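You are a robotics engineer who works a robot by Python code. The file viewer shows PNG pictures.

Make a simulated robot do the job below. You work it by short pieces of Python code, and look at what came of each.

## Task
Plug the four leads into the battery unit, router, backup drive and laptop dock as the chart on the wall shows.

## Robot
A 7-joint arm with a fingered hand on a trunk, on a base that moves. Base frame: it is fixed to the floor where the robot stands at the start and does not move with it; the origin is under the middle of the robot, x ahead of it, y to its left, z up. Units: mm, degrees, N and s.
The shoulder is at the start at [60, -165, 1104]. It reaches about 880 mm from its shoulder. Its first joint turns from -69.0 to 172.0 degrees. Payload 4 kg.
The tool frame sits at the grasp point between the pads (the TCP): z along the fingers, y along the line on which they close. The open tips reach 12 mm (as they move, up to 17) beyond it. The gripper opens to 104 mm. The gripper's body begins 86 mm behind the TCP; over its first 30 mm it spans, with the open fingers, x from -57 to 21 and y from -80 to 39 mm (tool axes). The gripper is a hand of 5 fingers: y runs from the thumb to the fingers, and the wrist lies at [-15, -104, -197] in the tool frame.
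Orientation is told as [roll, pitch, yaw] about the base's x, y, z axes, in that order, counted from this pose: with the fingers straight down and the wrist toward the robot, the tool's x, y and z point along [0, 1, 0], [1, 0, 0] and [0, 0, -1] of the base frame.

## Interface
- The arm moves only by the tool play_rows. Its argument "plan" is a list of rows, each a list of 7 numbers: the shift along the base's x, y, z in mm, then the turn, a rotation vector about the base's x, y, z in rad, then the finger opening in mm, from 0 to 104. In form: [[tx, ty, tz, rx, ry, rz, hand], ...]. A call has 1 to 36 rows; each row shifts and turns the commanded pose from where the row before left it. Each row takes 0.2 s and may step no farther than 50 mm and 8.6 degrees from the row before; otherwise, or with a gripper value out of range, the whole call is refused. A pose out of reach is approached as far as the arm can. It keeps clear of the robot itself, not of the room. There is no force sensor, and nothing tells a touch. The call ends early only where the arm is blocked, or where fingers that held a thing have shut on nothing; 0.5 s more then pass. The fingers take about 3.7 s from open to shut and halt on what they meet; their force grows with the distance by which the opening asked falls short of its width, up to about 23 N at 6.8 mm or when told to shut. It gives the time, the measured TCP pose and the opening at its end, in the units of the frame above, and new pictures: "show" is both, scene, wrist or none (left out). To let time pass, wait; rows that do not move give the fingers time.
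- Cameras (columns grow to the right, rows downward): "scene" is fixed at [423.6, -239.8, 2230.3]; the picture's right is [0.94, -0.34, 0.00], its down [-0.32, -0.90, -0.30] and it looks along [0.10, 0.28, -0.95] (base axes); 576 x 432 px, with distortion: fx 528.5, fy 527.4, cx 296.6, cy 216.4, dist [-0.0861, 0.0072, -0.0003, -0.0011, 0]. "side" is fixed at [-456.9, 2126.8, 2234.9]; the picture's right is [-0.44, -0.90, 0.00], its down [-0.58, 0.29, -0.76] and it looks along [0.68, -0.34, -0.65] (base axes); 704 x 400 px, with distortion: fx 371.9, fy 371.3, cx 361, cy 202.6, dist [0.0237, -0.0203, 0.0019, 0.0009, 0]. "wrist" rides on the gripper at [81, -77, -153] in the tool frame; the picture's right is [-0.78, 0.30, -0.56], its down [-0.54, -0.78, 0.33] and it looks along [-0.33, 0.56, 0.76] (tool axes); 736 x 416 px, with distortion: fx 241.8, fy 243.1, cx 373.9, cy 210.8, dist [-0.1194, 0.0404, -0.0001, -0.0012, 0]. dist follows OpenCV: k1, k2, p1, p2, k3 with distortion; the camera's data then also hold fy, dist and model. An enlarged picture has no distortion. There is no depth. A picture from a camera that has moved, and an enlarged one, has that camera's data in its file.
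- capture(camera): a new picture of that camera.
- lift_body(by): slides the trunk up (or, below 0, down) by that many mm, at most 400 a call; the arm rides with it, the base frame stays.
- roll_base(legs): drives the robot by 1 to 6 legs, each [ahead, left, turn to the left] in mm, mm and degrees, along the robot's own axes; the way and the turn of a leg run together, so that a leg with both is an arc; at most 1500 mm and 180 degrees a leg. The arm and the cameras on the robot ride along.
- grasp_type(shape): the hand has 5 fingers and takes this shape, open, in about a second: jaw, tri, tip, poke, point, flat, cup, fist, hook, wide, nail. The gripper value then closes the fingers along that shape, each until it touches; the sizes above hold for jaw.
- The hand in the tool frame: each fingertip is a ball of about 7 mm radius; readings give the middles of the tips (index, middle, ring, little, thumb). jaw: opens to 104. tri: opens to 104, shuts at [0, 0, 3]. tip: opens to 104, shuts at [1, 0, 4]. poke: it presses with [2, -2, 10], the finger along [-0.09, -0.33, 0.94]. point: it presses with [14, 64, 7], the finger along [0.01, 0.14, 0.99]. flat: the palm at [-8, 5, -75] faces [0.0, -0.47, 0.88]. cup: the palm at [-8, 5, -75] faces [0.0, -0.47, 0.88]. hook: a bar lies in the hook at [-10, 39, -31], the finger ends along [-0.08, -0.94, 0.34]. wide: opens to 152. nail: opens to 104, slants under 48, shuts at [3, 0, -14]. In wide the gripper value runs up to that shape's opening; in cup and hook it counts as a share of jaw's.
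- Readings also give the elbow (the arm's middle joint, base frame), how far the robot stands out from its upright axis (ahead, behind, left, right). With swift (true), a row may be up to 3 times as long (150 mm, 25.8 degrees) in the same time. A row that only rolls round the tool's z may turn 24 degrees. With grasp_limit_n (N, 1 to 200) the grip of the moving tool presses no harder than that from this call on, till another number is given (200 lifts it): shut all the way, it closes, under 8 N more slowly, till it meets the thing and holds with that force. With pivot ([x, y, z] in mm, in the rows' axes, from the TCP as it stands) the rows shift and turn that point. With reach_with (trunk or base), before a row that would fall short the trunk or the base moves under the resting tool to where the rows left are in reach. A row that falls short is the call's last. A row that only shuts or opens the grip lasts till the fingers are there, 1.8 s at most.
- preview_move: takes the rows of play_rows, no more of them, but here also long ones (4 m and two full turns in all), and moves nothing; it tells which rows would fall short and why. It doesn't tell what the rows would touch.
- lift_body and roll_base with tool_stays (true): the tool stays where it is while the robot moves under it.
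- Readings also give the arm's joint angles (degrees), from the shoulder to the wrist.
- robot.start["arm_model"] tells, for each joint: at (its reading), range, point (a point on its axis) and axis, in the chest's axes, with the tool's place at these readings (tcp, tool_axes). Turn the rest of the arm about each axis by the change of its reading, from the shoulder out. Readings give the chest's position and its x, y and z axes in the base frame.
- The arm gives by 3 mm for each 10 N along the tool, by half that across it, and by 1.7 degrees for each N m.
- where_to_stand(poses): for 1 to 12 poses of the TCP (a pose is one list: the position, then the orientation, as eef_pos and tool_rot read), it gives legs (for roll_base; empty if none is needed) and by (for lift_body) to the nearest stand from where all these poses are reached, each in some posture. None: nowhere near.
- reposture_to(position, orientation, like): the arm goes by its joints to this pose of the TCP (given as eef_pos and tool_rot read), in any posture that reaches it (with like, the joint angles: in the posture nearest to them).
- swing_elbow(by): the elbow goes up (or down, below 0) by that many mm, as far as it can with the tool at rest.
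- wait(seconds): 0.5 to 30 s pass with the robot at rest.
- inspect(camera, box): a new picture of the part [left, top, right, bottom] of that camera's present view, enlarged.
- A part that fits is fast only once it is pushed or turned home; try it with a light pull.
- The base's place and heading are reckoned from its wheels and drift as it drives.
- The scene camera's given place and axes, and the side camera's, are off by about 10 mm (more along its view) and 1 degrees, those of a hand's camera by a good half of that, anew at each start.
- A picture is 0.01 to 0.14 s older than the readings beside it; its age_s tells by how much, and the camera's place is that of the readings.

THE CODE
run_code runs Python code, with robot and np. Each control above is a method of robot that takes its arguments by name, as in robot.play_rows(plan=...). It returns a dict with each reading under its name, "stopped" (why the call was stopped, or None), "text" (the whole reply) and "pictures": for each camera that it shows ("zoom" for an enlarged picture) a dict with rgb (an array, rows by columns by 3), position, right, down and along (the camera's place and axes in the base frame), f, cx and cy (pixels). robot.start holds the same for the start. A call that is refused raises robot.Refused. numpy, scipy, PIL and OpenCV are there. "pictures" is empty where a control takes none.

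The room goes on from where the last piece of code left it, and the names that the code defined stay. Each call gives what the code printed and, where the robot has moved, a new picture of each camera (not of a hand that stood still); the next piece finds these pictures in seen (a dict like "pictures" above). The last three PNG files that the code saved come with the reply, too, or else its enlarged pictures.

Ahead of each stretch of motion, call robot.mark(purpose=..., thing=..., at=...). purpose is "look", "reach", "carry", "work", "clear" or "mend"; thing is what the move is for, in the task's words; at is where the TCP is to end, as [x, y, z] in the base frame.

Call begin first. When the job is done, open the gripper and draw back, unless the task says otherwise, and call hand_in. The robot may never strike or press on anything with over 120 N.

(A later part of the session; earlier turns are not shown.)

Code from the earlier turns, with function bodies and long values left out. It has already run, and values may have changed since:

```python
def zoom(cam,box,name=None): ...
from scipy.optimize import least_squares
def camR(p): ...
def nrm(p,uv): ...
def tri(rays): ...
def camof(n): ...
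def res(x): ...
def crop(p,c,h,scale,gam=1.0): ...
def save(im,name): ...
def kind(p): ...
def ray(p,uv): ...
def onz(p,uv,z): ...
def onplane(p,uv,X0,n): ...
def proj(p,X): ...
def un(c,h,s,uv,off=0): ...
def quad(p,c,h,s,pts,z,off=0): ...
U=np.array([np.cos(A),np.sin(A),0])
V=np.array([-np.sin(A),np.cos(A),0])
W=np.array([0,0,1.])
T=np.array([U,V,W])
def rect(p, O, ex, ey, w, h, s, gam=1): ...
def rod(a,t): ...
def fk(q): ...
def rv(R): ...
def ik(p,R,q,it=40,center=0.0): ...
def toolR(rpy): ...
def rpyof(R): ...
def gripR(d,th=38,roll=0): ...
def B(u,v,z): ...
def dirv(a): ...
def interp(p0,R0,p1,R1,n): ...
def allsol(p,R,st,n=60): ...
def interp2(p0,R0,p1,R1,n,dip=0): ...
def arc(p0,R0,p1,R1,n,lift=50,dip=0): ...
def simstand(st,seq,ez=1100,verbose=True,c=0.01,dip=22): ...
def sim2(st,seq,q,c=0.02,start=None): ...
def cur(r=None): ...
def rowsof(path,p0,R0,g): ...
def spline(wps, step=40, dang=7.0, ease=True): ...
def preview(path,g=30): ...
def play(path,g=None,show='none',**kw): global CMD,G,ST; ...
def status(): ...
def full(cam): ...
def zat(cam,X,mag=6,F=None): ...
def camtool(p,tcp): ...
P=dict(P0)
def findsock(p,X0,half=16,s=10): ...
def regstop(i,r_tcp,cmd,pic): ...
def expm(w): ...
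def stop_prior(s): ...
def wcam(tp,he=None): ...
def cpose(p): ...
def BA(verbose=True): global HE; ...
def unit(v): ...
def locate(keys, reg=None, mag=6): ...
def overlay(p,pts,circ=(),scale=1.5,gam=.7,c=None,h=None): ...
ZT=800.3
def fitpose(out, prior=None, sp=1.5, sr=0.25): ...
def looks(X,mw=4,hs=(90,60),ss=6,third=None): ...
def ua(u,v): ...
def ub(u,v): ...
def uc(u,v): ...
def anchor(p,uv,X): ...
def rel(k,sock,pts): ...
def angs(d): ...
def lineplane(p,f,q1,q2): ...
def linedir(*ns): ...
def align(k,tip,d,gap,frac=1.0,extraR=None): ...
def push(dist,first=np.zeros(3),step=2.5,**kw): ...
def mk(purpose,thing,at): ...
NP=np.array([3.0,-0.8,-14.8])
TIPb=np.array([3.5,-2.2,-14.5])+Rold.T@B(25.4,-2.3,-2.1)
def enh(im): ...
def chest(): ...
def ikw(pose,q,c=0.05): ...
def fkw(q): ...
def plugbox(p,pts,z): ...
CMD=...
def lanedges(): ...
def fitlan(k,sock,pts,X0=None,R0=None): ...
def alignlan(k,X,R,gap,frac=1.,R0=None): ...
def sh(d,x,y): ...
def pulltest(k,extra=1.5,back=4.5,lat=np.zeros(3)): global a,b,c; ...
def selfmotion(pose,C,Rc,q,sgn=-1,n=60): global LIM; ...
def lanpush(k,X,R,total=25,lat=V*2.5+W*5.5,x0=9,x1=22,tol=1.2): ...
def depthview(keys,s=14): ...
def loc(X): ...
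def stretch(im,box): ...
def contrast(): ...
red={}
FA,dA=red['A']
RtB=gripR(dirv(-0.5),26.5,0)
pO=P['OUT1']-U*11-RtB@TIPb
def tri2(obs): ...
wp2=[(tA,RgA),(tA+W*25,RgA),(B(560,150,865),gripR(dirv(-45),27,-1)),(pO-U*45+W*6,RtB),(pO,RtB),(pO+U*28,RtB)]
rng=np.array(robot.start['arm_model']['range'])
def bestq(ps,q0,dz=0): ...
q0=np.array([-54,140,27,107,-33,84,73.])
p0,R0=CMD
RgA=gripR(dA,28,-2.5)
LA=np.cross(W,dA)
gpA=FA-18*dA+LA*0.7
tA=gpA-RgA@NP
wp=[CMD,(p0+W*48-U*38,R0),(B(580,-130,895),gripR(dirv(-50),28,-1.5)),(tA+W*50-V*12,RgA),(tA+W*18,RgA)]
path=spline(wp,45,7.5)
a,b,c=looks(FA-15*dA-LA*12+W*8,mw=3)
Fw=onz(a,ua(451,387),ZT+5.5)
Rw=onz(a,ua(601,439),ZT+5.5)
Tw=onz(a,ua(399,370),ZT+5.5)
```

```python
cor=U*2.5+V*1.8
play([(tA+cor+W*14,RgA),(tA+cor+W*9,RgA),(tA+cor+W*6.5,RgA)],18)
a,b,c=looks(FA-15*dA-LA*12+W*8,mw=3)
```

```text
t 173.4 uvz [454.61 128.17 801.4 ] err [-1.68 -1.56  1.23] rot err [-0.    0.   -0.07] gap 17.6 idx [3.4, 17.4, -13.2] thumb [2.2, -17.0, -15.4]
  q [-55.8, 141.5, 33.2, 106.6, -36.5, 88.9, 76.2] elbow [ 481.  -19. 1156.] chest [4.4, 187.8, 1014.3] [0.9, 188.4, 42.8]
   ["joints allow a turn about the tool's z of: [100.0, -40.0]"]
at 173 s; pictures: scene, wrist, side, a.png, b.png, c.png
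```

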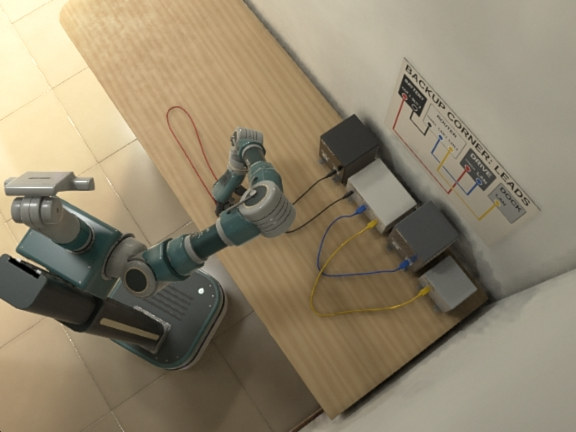

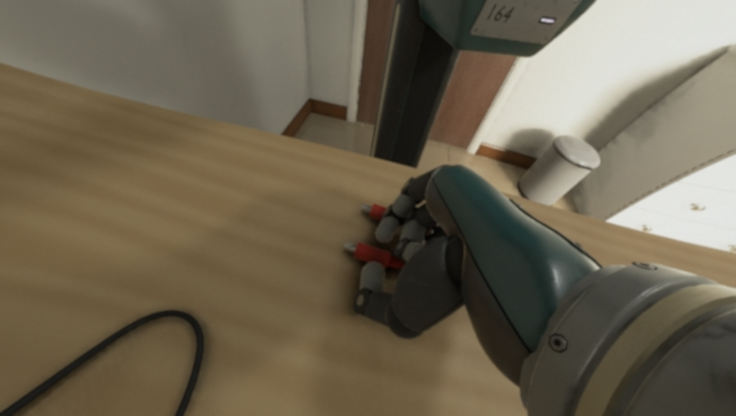

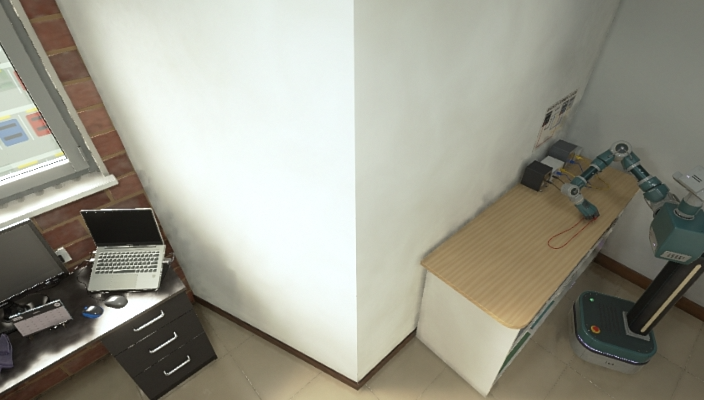

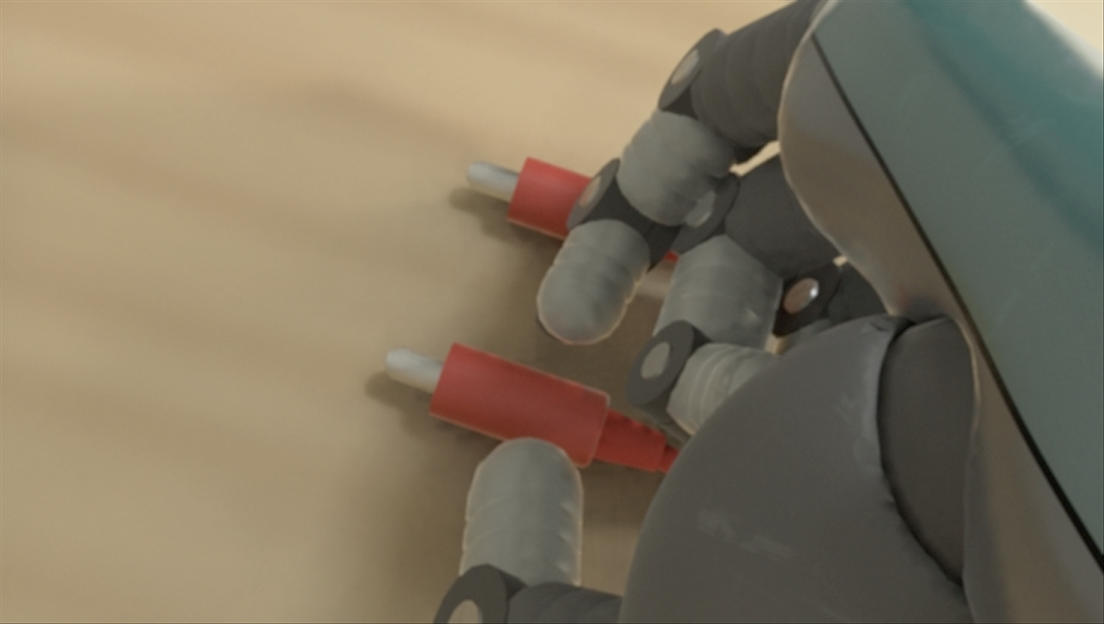

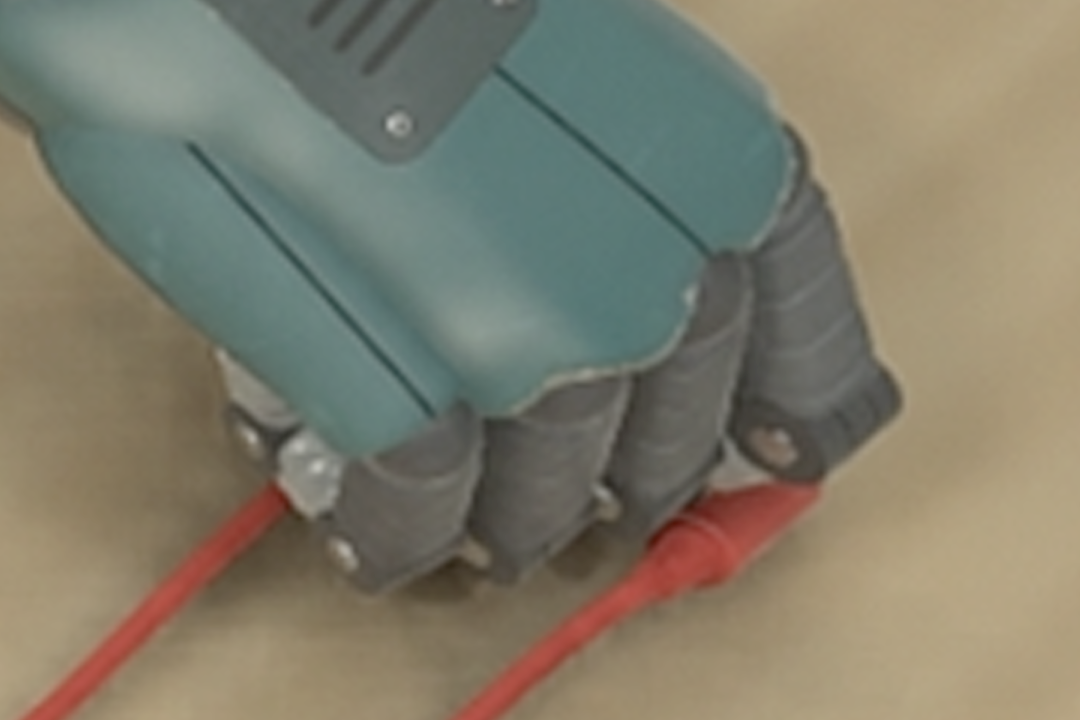

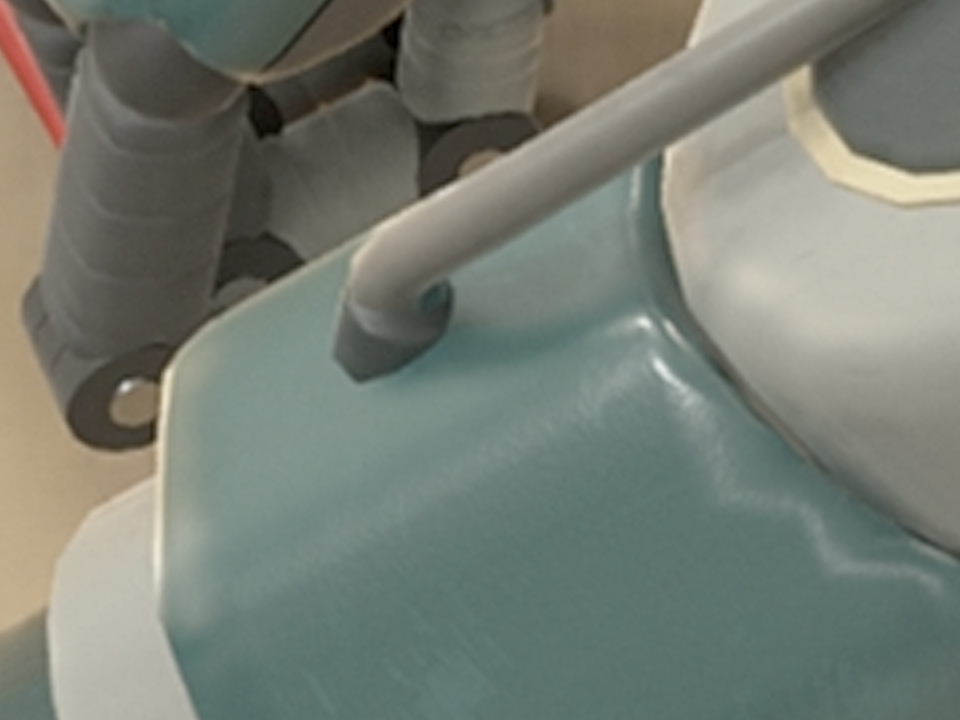

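```python
tg=tA+cor+LA*0.5-W*0.3
play([(tg+W*3,RgA),(tg,RgA),(tg,RgA),(tg,RgA),(tg,RgA)],[18,18,18,0,0],grasp_limit_n=5)
a,b,c=looks(FA-15*dA-LA*12+W*8,mw=3)
```

```text
t 175.6 uvz [456.17 127.81 793.8 ] err [-0.61 -1.88  0.43] rot err [-0.    0.   -0.07] gap 7.5 idx [3.8, 9.7, -13.5] thumb [3.3, -12.5, -15.2]
  q [-56.8, 141.8, 33.0, 106.1, -36.9, 88.1, 75.7] elbow [ 484.  -14. 1149.] chest [3.7, 191.1, 1013.9] [0.8, 188.4, 42.8]
   ["joints allow a turn about the tool's z of: [90.0, -30.0]"]
at 176 s; pictures: scene, wrist, side, a.png, b.png, c.png
```

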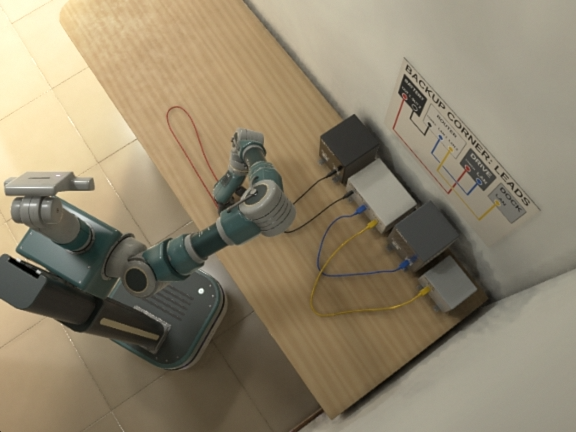

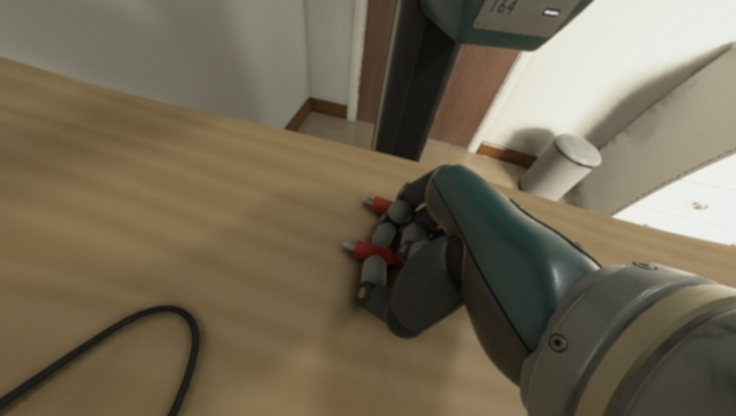

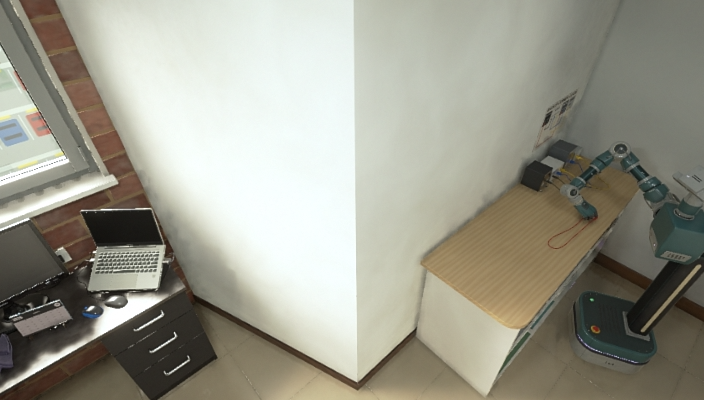

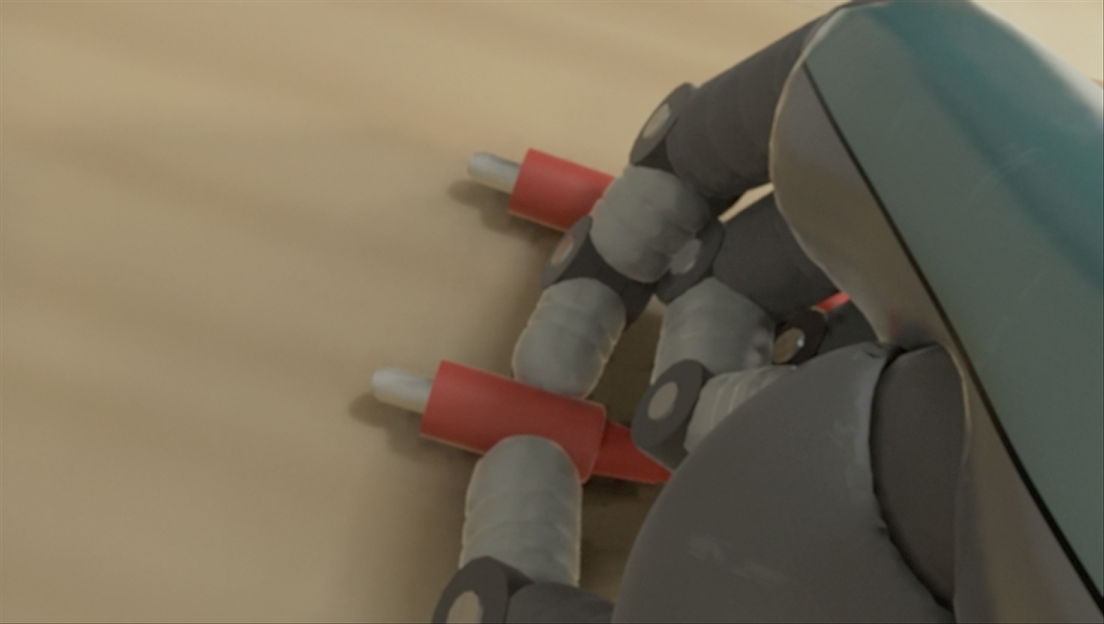

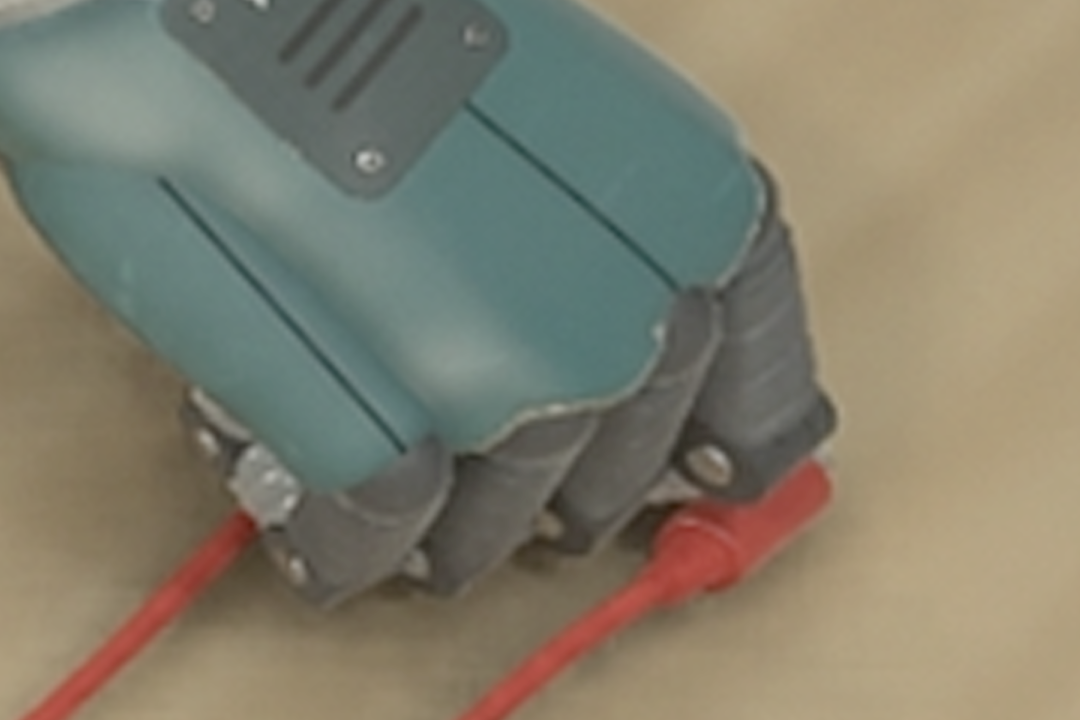

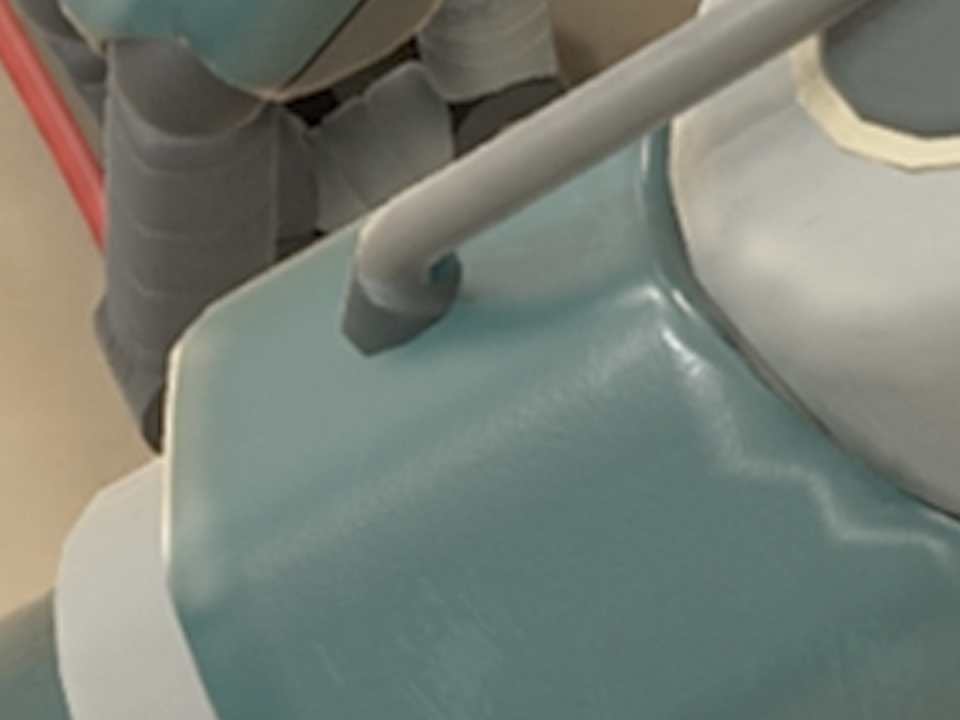

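```python
RtB=gripR(dirv(-1.5),26.5,-1.0);pO=P['OUT1']-U*10-RtB@TIPb
mk('carry','red lead to battery OUT 1',pO)
p0,R0=CMD
lift=[(p0,R0),(p0+W*1,R0),(p0+W*5,R0),(p0+W*12,R0),(p0+W*22+U*2,R0)]
wp2=[lift[-1],(B(535,108,846),gripR(dirv(-48),27,-1.5)),(pO-U*50+W*8,RtB),(pO,RtB)]
path2=spline(wp2,36,7);path2=path2[:-1]+interp(*path2[-2],*path2[-1],2)
rp=robot.preview_move(plan=rowsof(lift+path2,*cur(),0))['text'].split('\n')[0];print(rp,len(lift+path2))
if rp.startswith('every'):
    play(lift+path2,0,grasp_limit_n=200)
    a,b,c=looks(P['OUT1']-U*15)
```

```text
every row is in reach 23
t 180.7 uvz [715.8  103.05 832.4 ] err [-1.76 -2.56 -0.42] rot err [ 0.01  0.2  -0.  ] gap 5.3 idx [4.1, 9.0, -13.6] thumb [4.2, -12.3, -15.6]
  q [-52.9, 140.8, 33.3, 98.8, -98.3, 88.8, -5.4] elbow [ 479.  -25. 1164.] chest [4.1, 188.6, 1012.9] [0.9, 188.4, 42.8]
   ["joints allow a turn about the tool's z of: [200.0, -210.0]"]
at 181 s; pictures: scene, wrist, side, a.png, b.png, c.png
```

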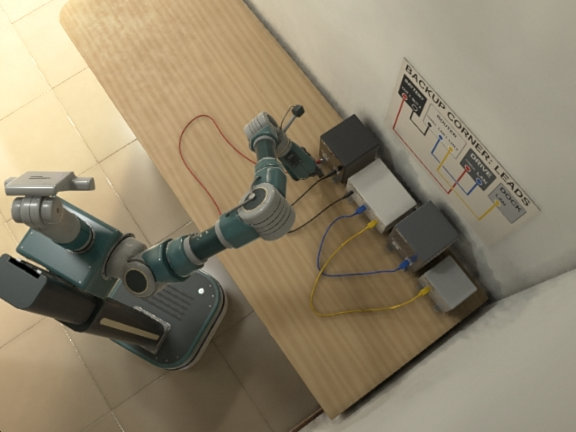

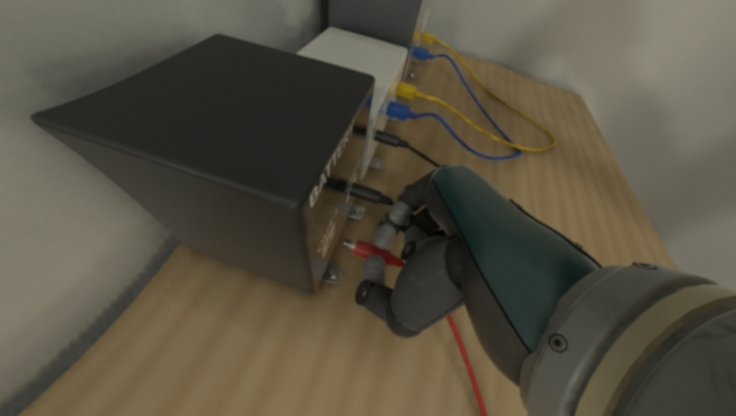

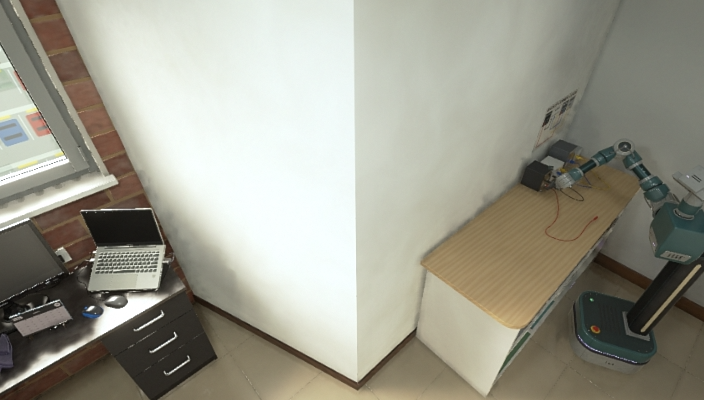

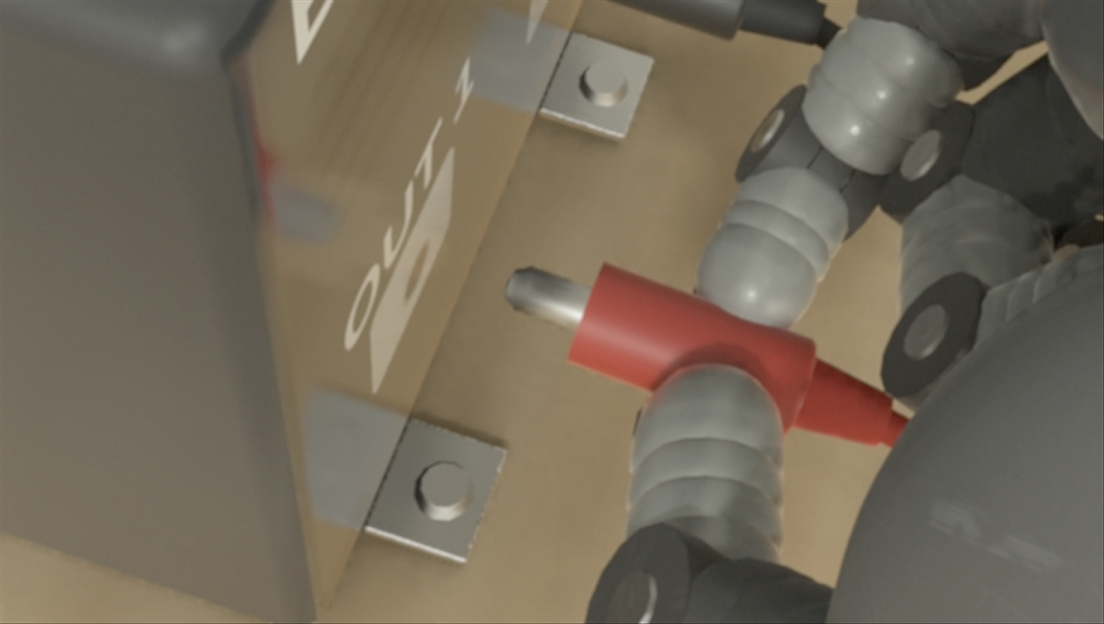

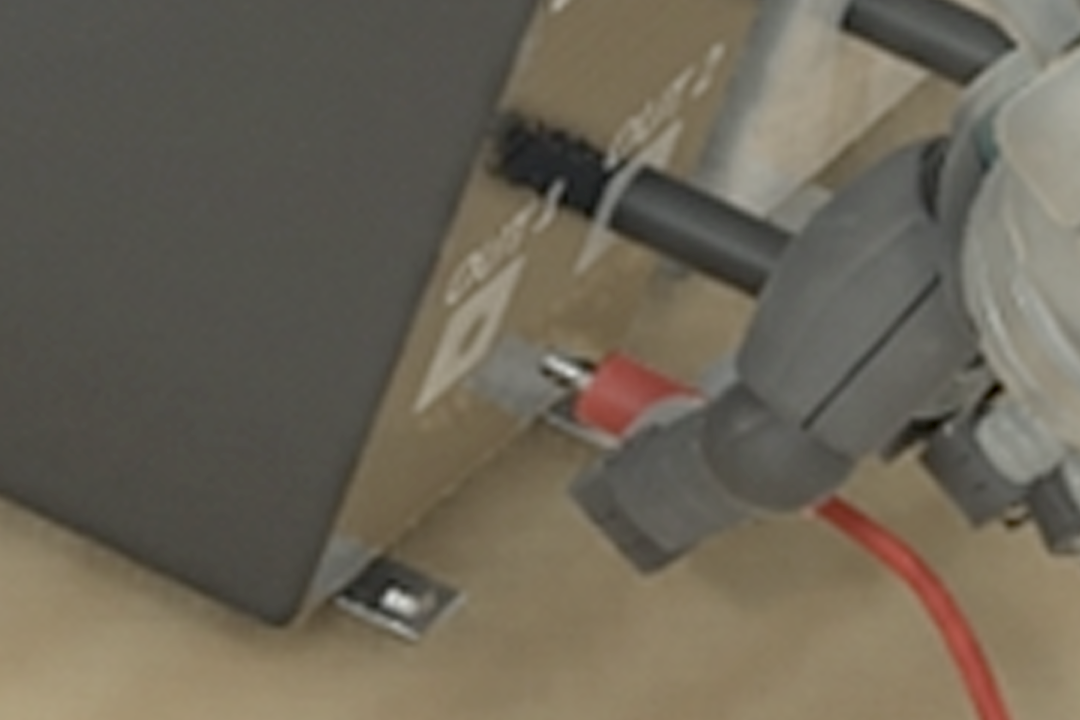

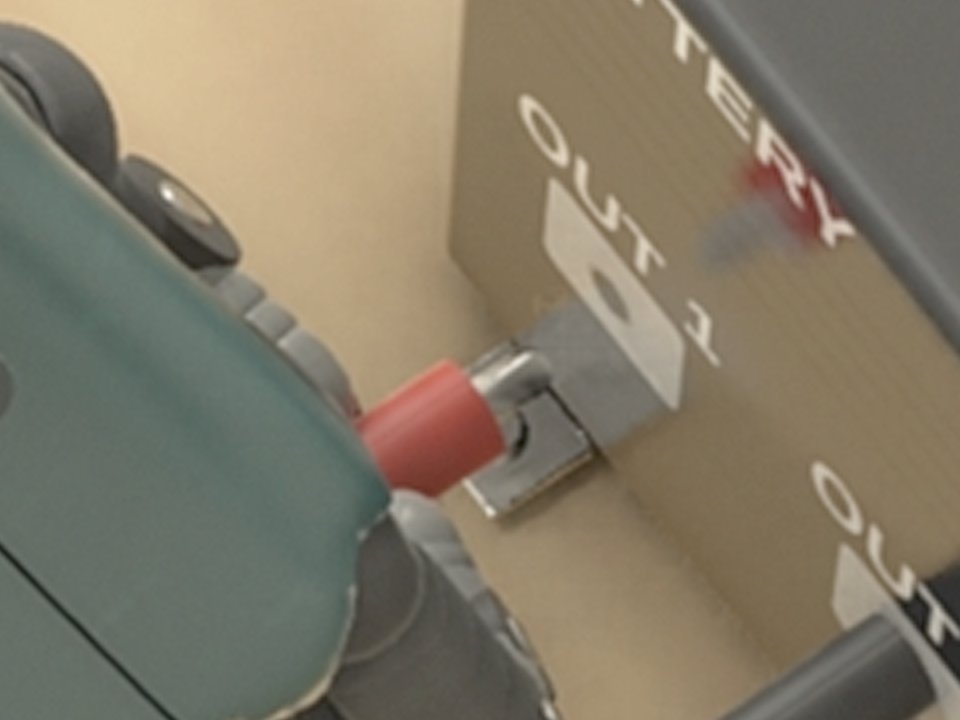

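```python
o=rel('OUT1',dict(a=(415,270.5),b=(469,336),c=(611,295)),dict(tip=dict(a=(507,285),b=(541,361),c=(547,360)),front=dict(a=(587,311),b=(594,386),c=(476,404))))
na=lineplane(a,ua,(507,285),(801,387));nc=lineplane(c,uc,(476,404),(396,458));nb=lineplane(b,ub,(541,361),(815,502))
for dd in (linedir(na,nc),linedir(na,nc,nb),linedir(na,nb),unit(o['tip']-o['front'])): print(np.degrees(np.arcsin(T@dd))[1:])
```

```text
anchor a [-2.05 -1.2   0.19]
anchor b [-0.15 -0.17  0.19]
anchor c [-0.08  0.12  0.02]
tip [-10.26  -1.95  -0.15] res [0.05 0.42 0.24]
front [-19.79  -1.73   0.37] res [0.12 0.48 0.44]
[-0.38  1.39]
[-0.43  2.33]
[0.6  3.43]
[-1.31 -3.13]
at 181 s; pictures: none, as the robot has not moved
```

```python
tg=align('OUT1',o['tip'],unit(U+W*np.radians(1.0)-V*np.radians(.4)),1.8,1.0)
play(interp(*CMD,*tg,3)+[tg],0)
a,b,c=looks(P['OUT1']-U*15)
```

```text
t 181.7 uvz [726.69 105.22 832.9 ] err [ 0.86 -2.19 -0.46] rot err [ 0.02 -0.    0.18] gap 5.3 idx [4.1, 9.0, -13.6] thumb [4.2, -12.3, -15.6]
  q [-53.8, 141.6, 33.5, 96.1, -97.7, 88.0, -7.9] elbow [ 478.  -19. 1159.] chest [4.2, 188.7, 1012.9] [0.9, 188.4, 42.8]
   ["joints allow a turn about the tool's z of: [200.0, -210.0]"]
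at 182 s; pictures: scene, wrist, side, a.png, b.png, c.png
```

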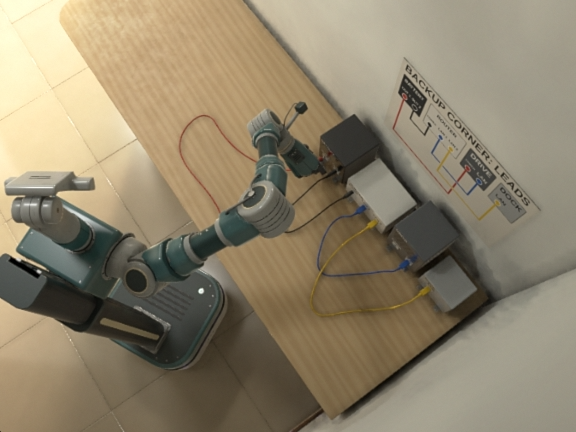

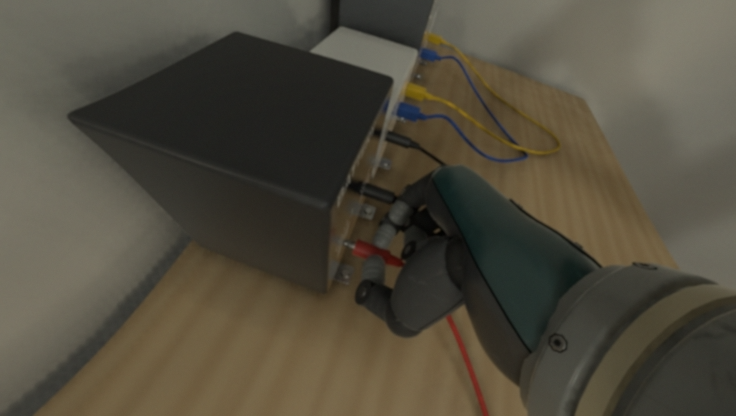

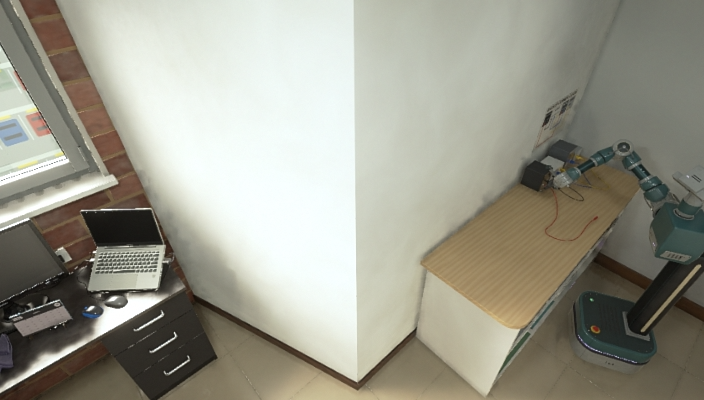

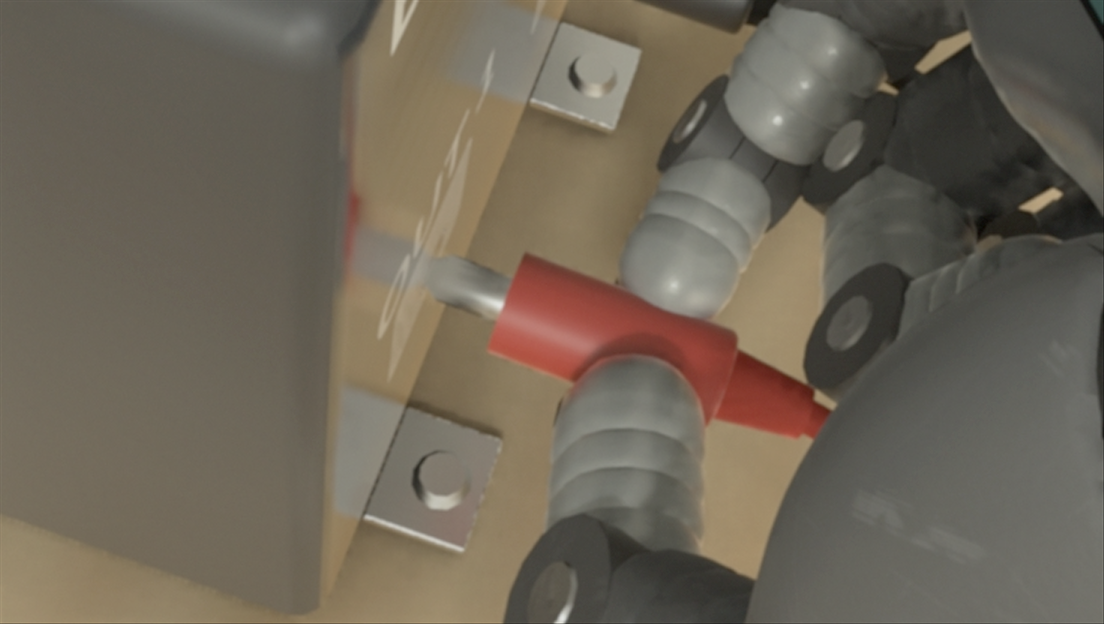

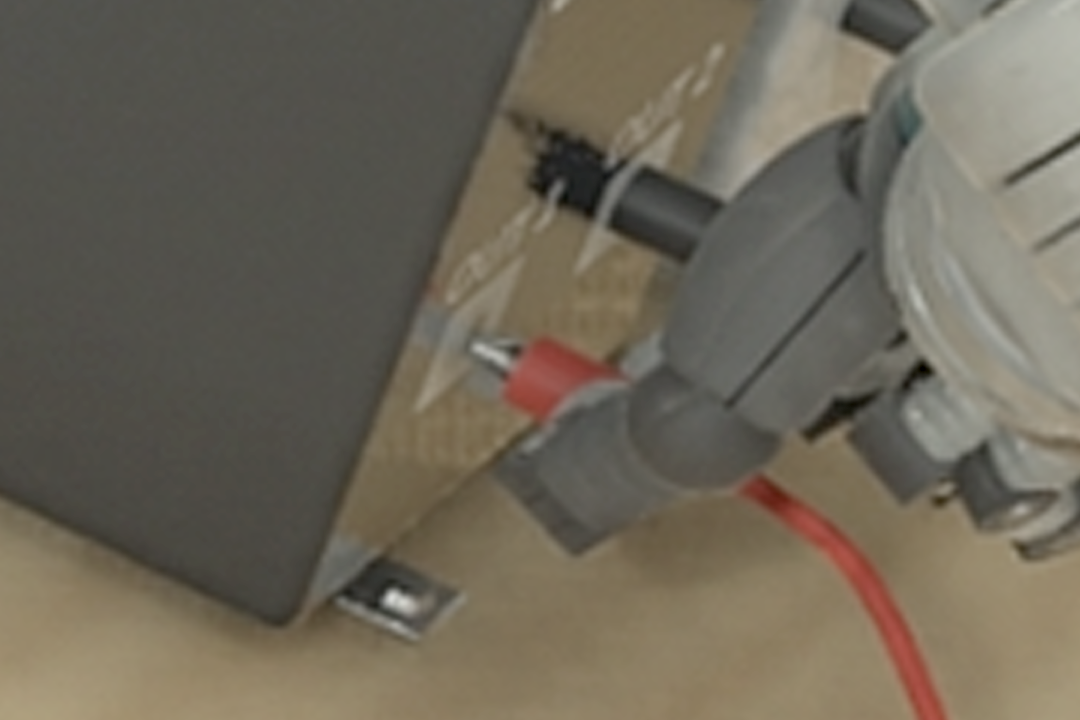

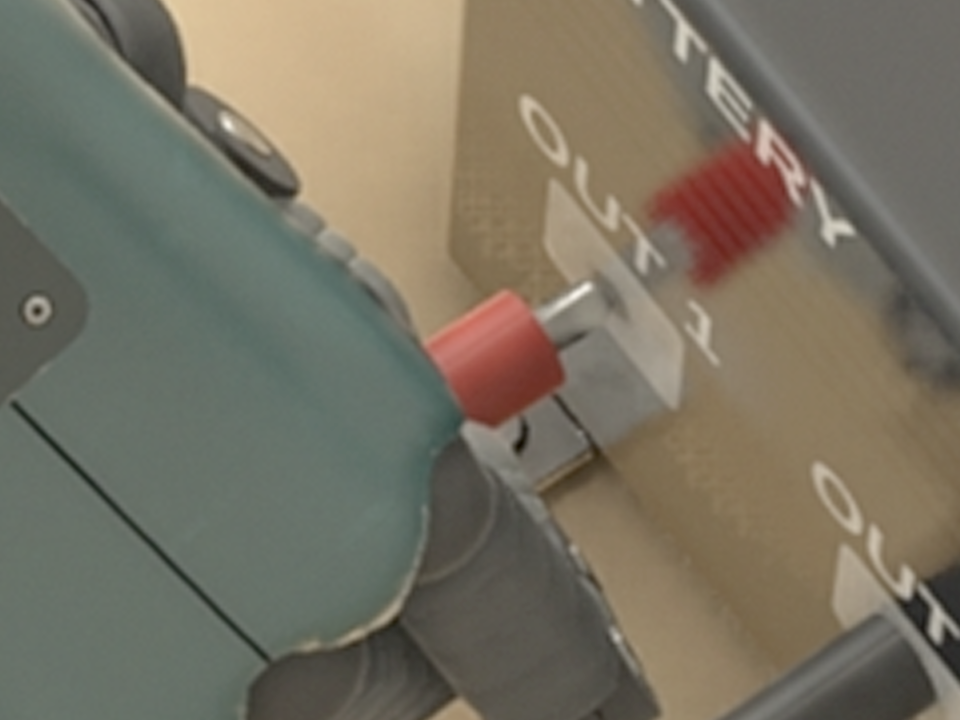

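```python
o=rel('OUT1',dict(a=(430.5,259),b=(469,336),c=(611,295)),dict(tip=dict(a=(429,276),b=(470,343),c=(607,292)),front=dict(a=(508,302),b=(523,369),c=(536,336))))
o2=rel('OUT1',{},dict(tip=dict(b=(470,343),c=(607,292)),front=dict(b=(523,369),c=(536,336))))
save(enh(crop(a,(300,180),(90,90),5,.7)),'a.png')
```

```text
anchor a [-0.62  0.56 -0.34]
anchor b [-0.15 -0.17  0.19]
anchor c [-0.08  0.12  0.02]
tip [-0.29  1.23 -1.5 ] res [0.16 1.11 0.62]
front [-9.76  1.4  -0.91] res [0.19 0.5  0.7 ]
tip [-0.1   0.67 -0.46] res [0.62 0.09]
front [-9.23  1.06 -0.55] res [0.25 0.04]
at 182 s; pictures: a.png
```

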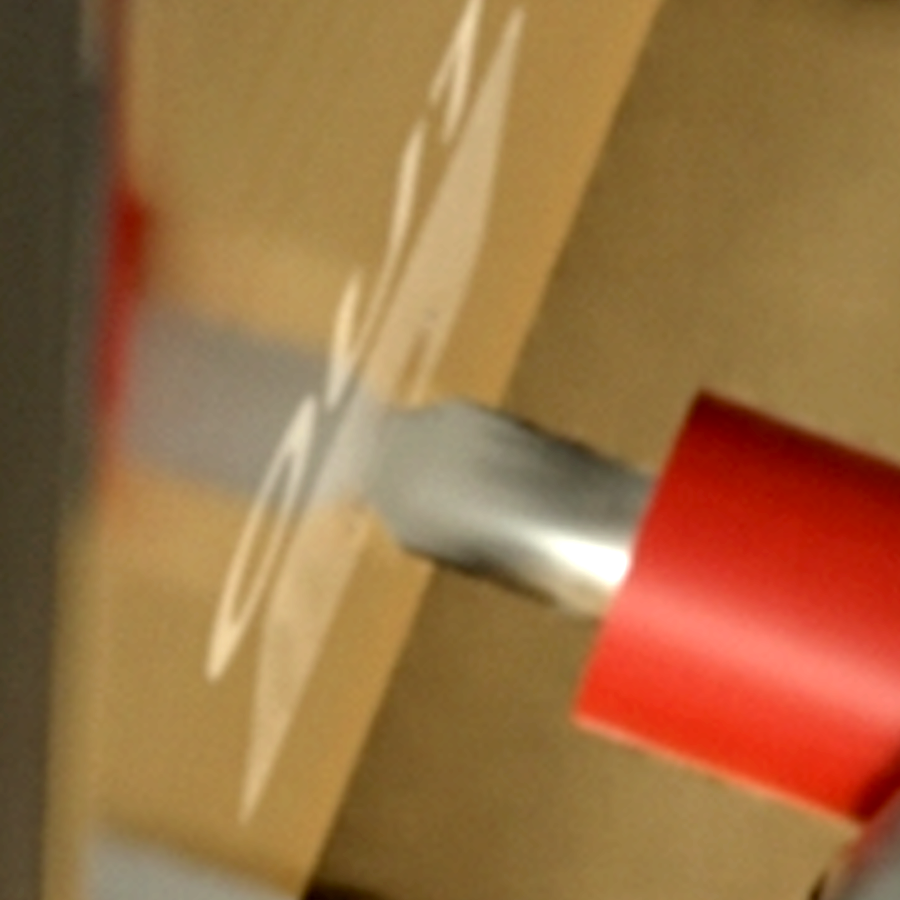

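```python
mk('work','red lead into battery OUT 1',CMD[0]+U*16)
p0,R0=CMD;f0=-V*1.4+W*0.9
play([(p0+f0,R0)]+[(p0+f0+U*x,R0) for x in (1.5,3.5,5.8,8,10.2,12.4,14.4,16)],0)
a,b,c=looks(P['OUT1']-U*15)
```

```text
t 183.8 uvz [738.29 105.28 833.3 ] err [-3.53 -0.72 -0.96] rot err [-0.28  0.01  0.08] gap 5.5 idx [4.1, 9.0, -13.6] thumb [2.6, -12.3, -16.3]
  q [-54.8, 142.3, 33.5, 92.8, -97.4, 87.2, -10.1] elbow [ 482.  -14. 1160.] chest [2.7, 188.8, 1014.0] [0.7, 188.4, 42.8]
   ["joints allow a turn about the tool's z of: [200.0, -210.0]"]
at 184 s; pictures: scene, wrist, side, a.png, b.png, c.png
```

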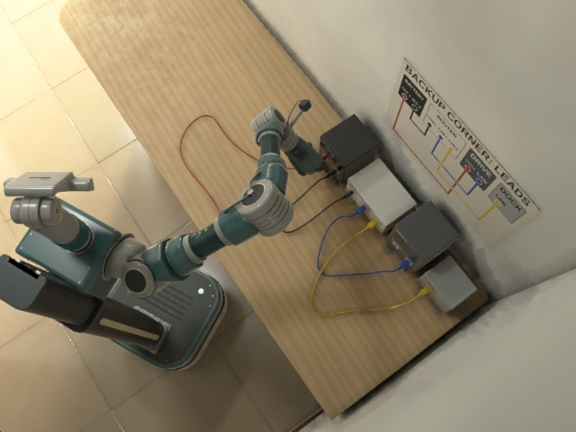

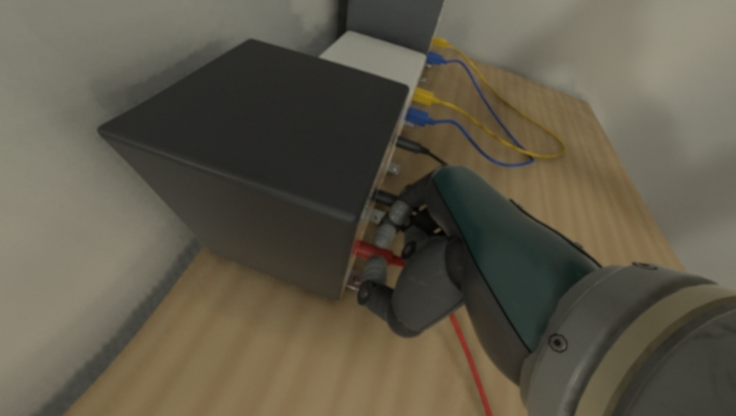

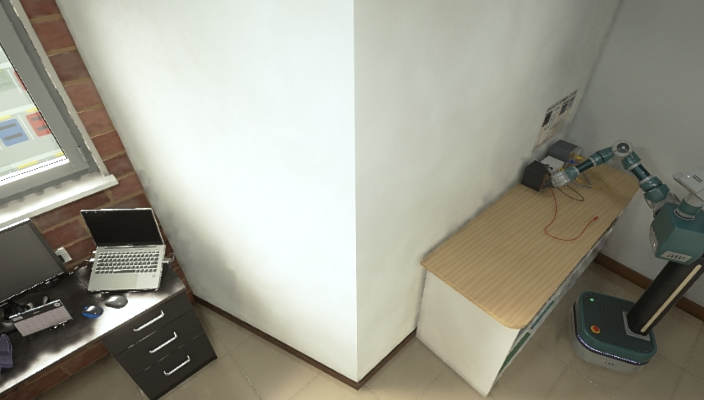

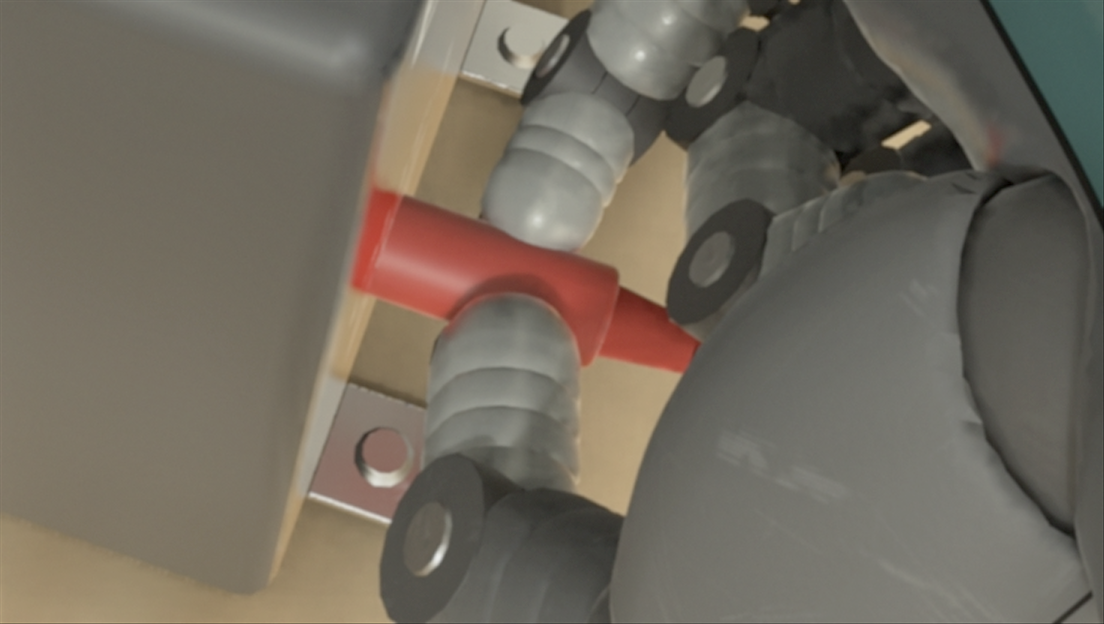

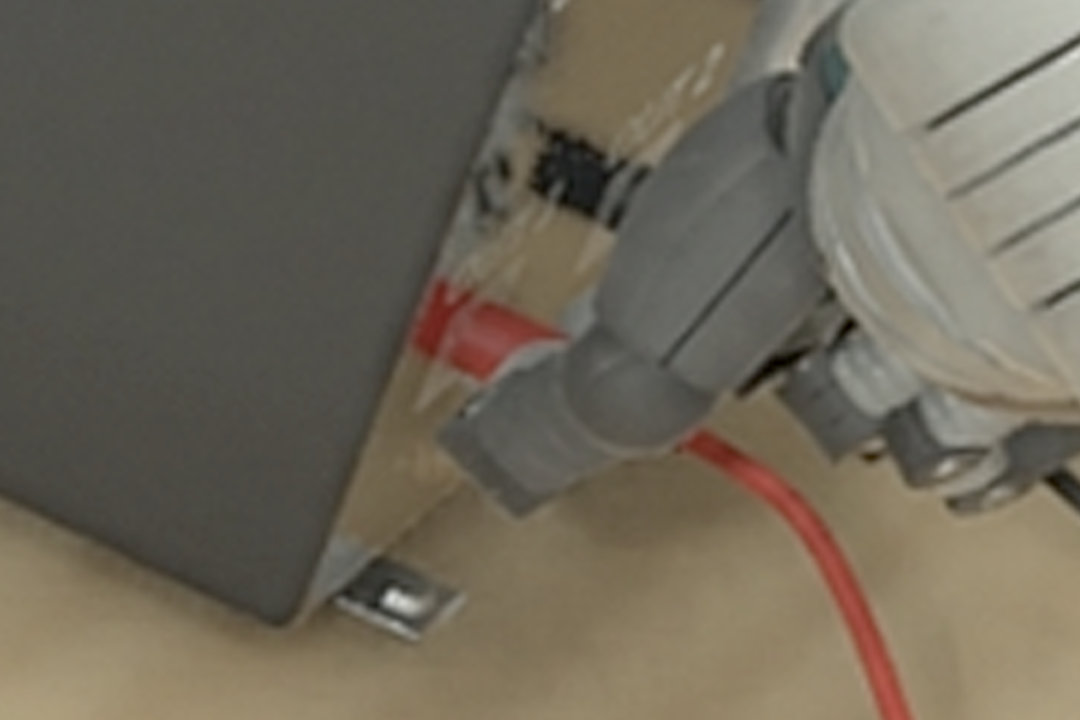

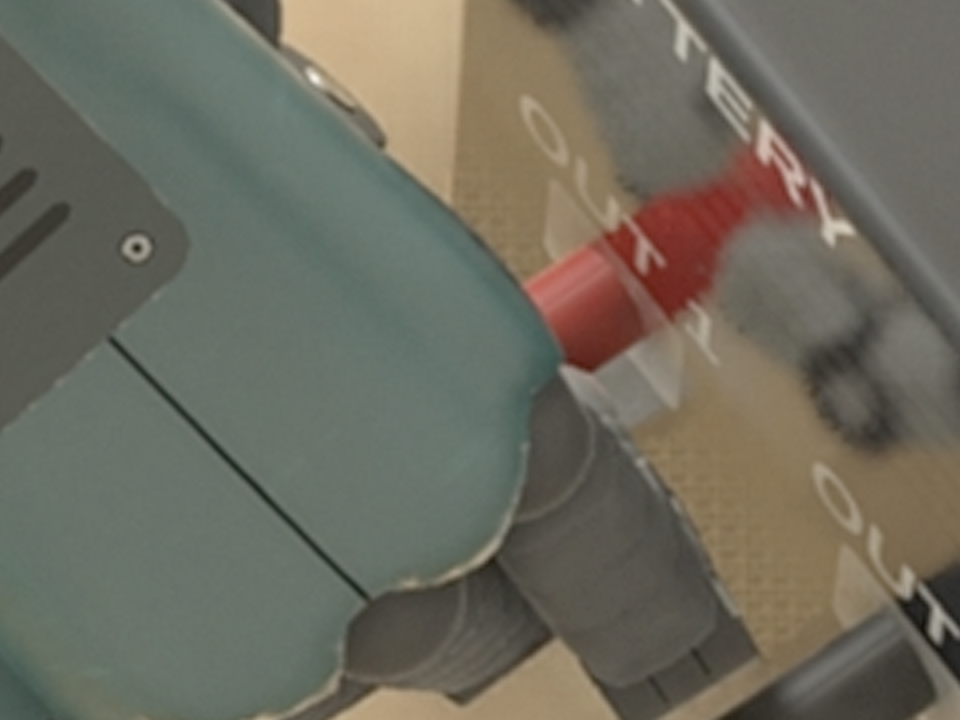

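```python
mk('work','red lead, light pull at OUT 1',CMD[0]-U*9)
pulltest('OUT1',extra=0,back=5)
zr2=zat('side',B(440,110,806),6);save(crop(zr2,(352,198),(180,120),3,.7),'b.png')
```

```text
t 184.5 uvz [737.79 105.33 833.  ] err [ 0.96 -0.67 -1.26] rot err [ 0.02 -0.1   0.18] gap 5.4 idx [4.7, 8.7, -14.0] thumb [2.6, -12.3, -16.3]
  q [-54.5, 142.2, 33.4, 93.5, -97.5, 87.3, -9.6] elbow [ 481.  -18. 1159.] chest [3.3, 188.2, 1014.5] [1.1, 188.5, 42.8]
   ["joints allow a turn about the tool's z of: [200.0, -210.0]"]
t 185.7 uvz [733.25 105.86 834.5 ] err [ 0.42 -0.15  0.24] rot err [ 0.12 -0.1   0.18] gap 6.0 idx [3.0, 9.1, -13.2] thumb [4.8, -11.6, -14.8]
  q [-53.9, 141.9, 33.3, 94.5, -97.5, 87.5, -9.1] elbow [ 481.  -18. 1161.] chest [3.5, 188.3, 1014.5] [0.9, 188.4, 42.8]
   ["joints allow a turn about the tool's z of: [200.0, -210.0]"]
at 186 s; pictures: scene, wrist, side, a.png, c.png, b.png
```

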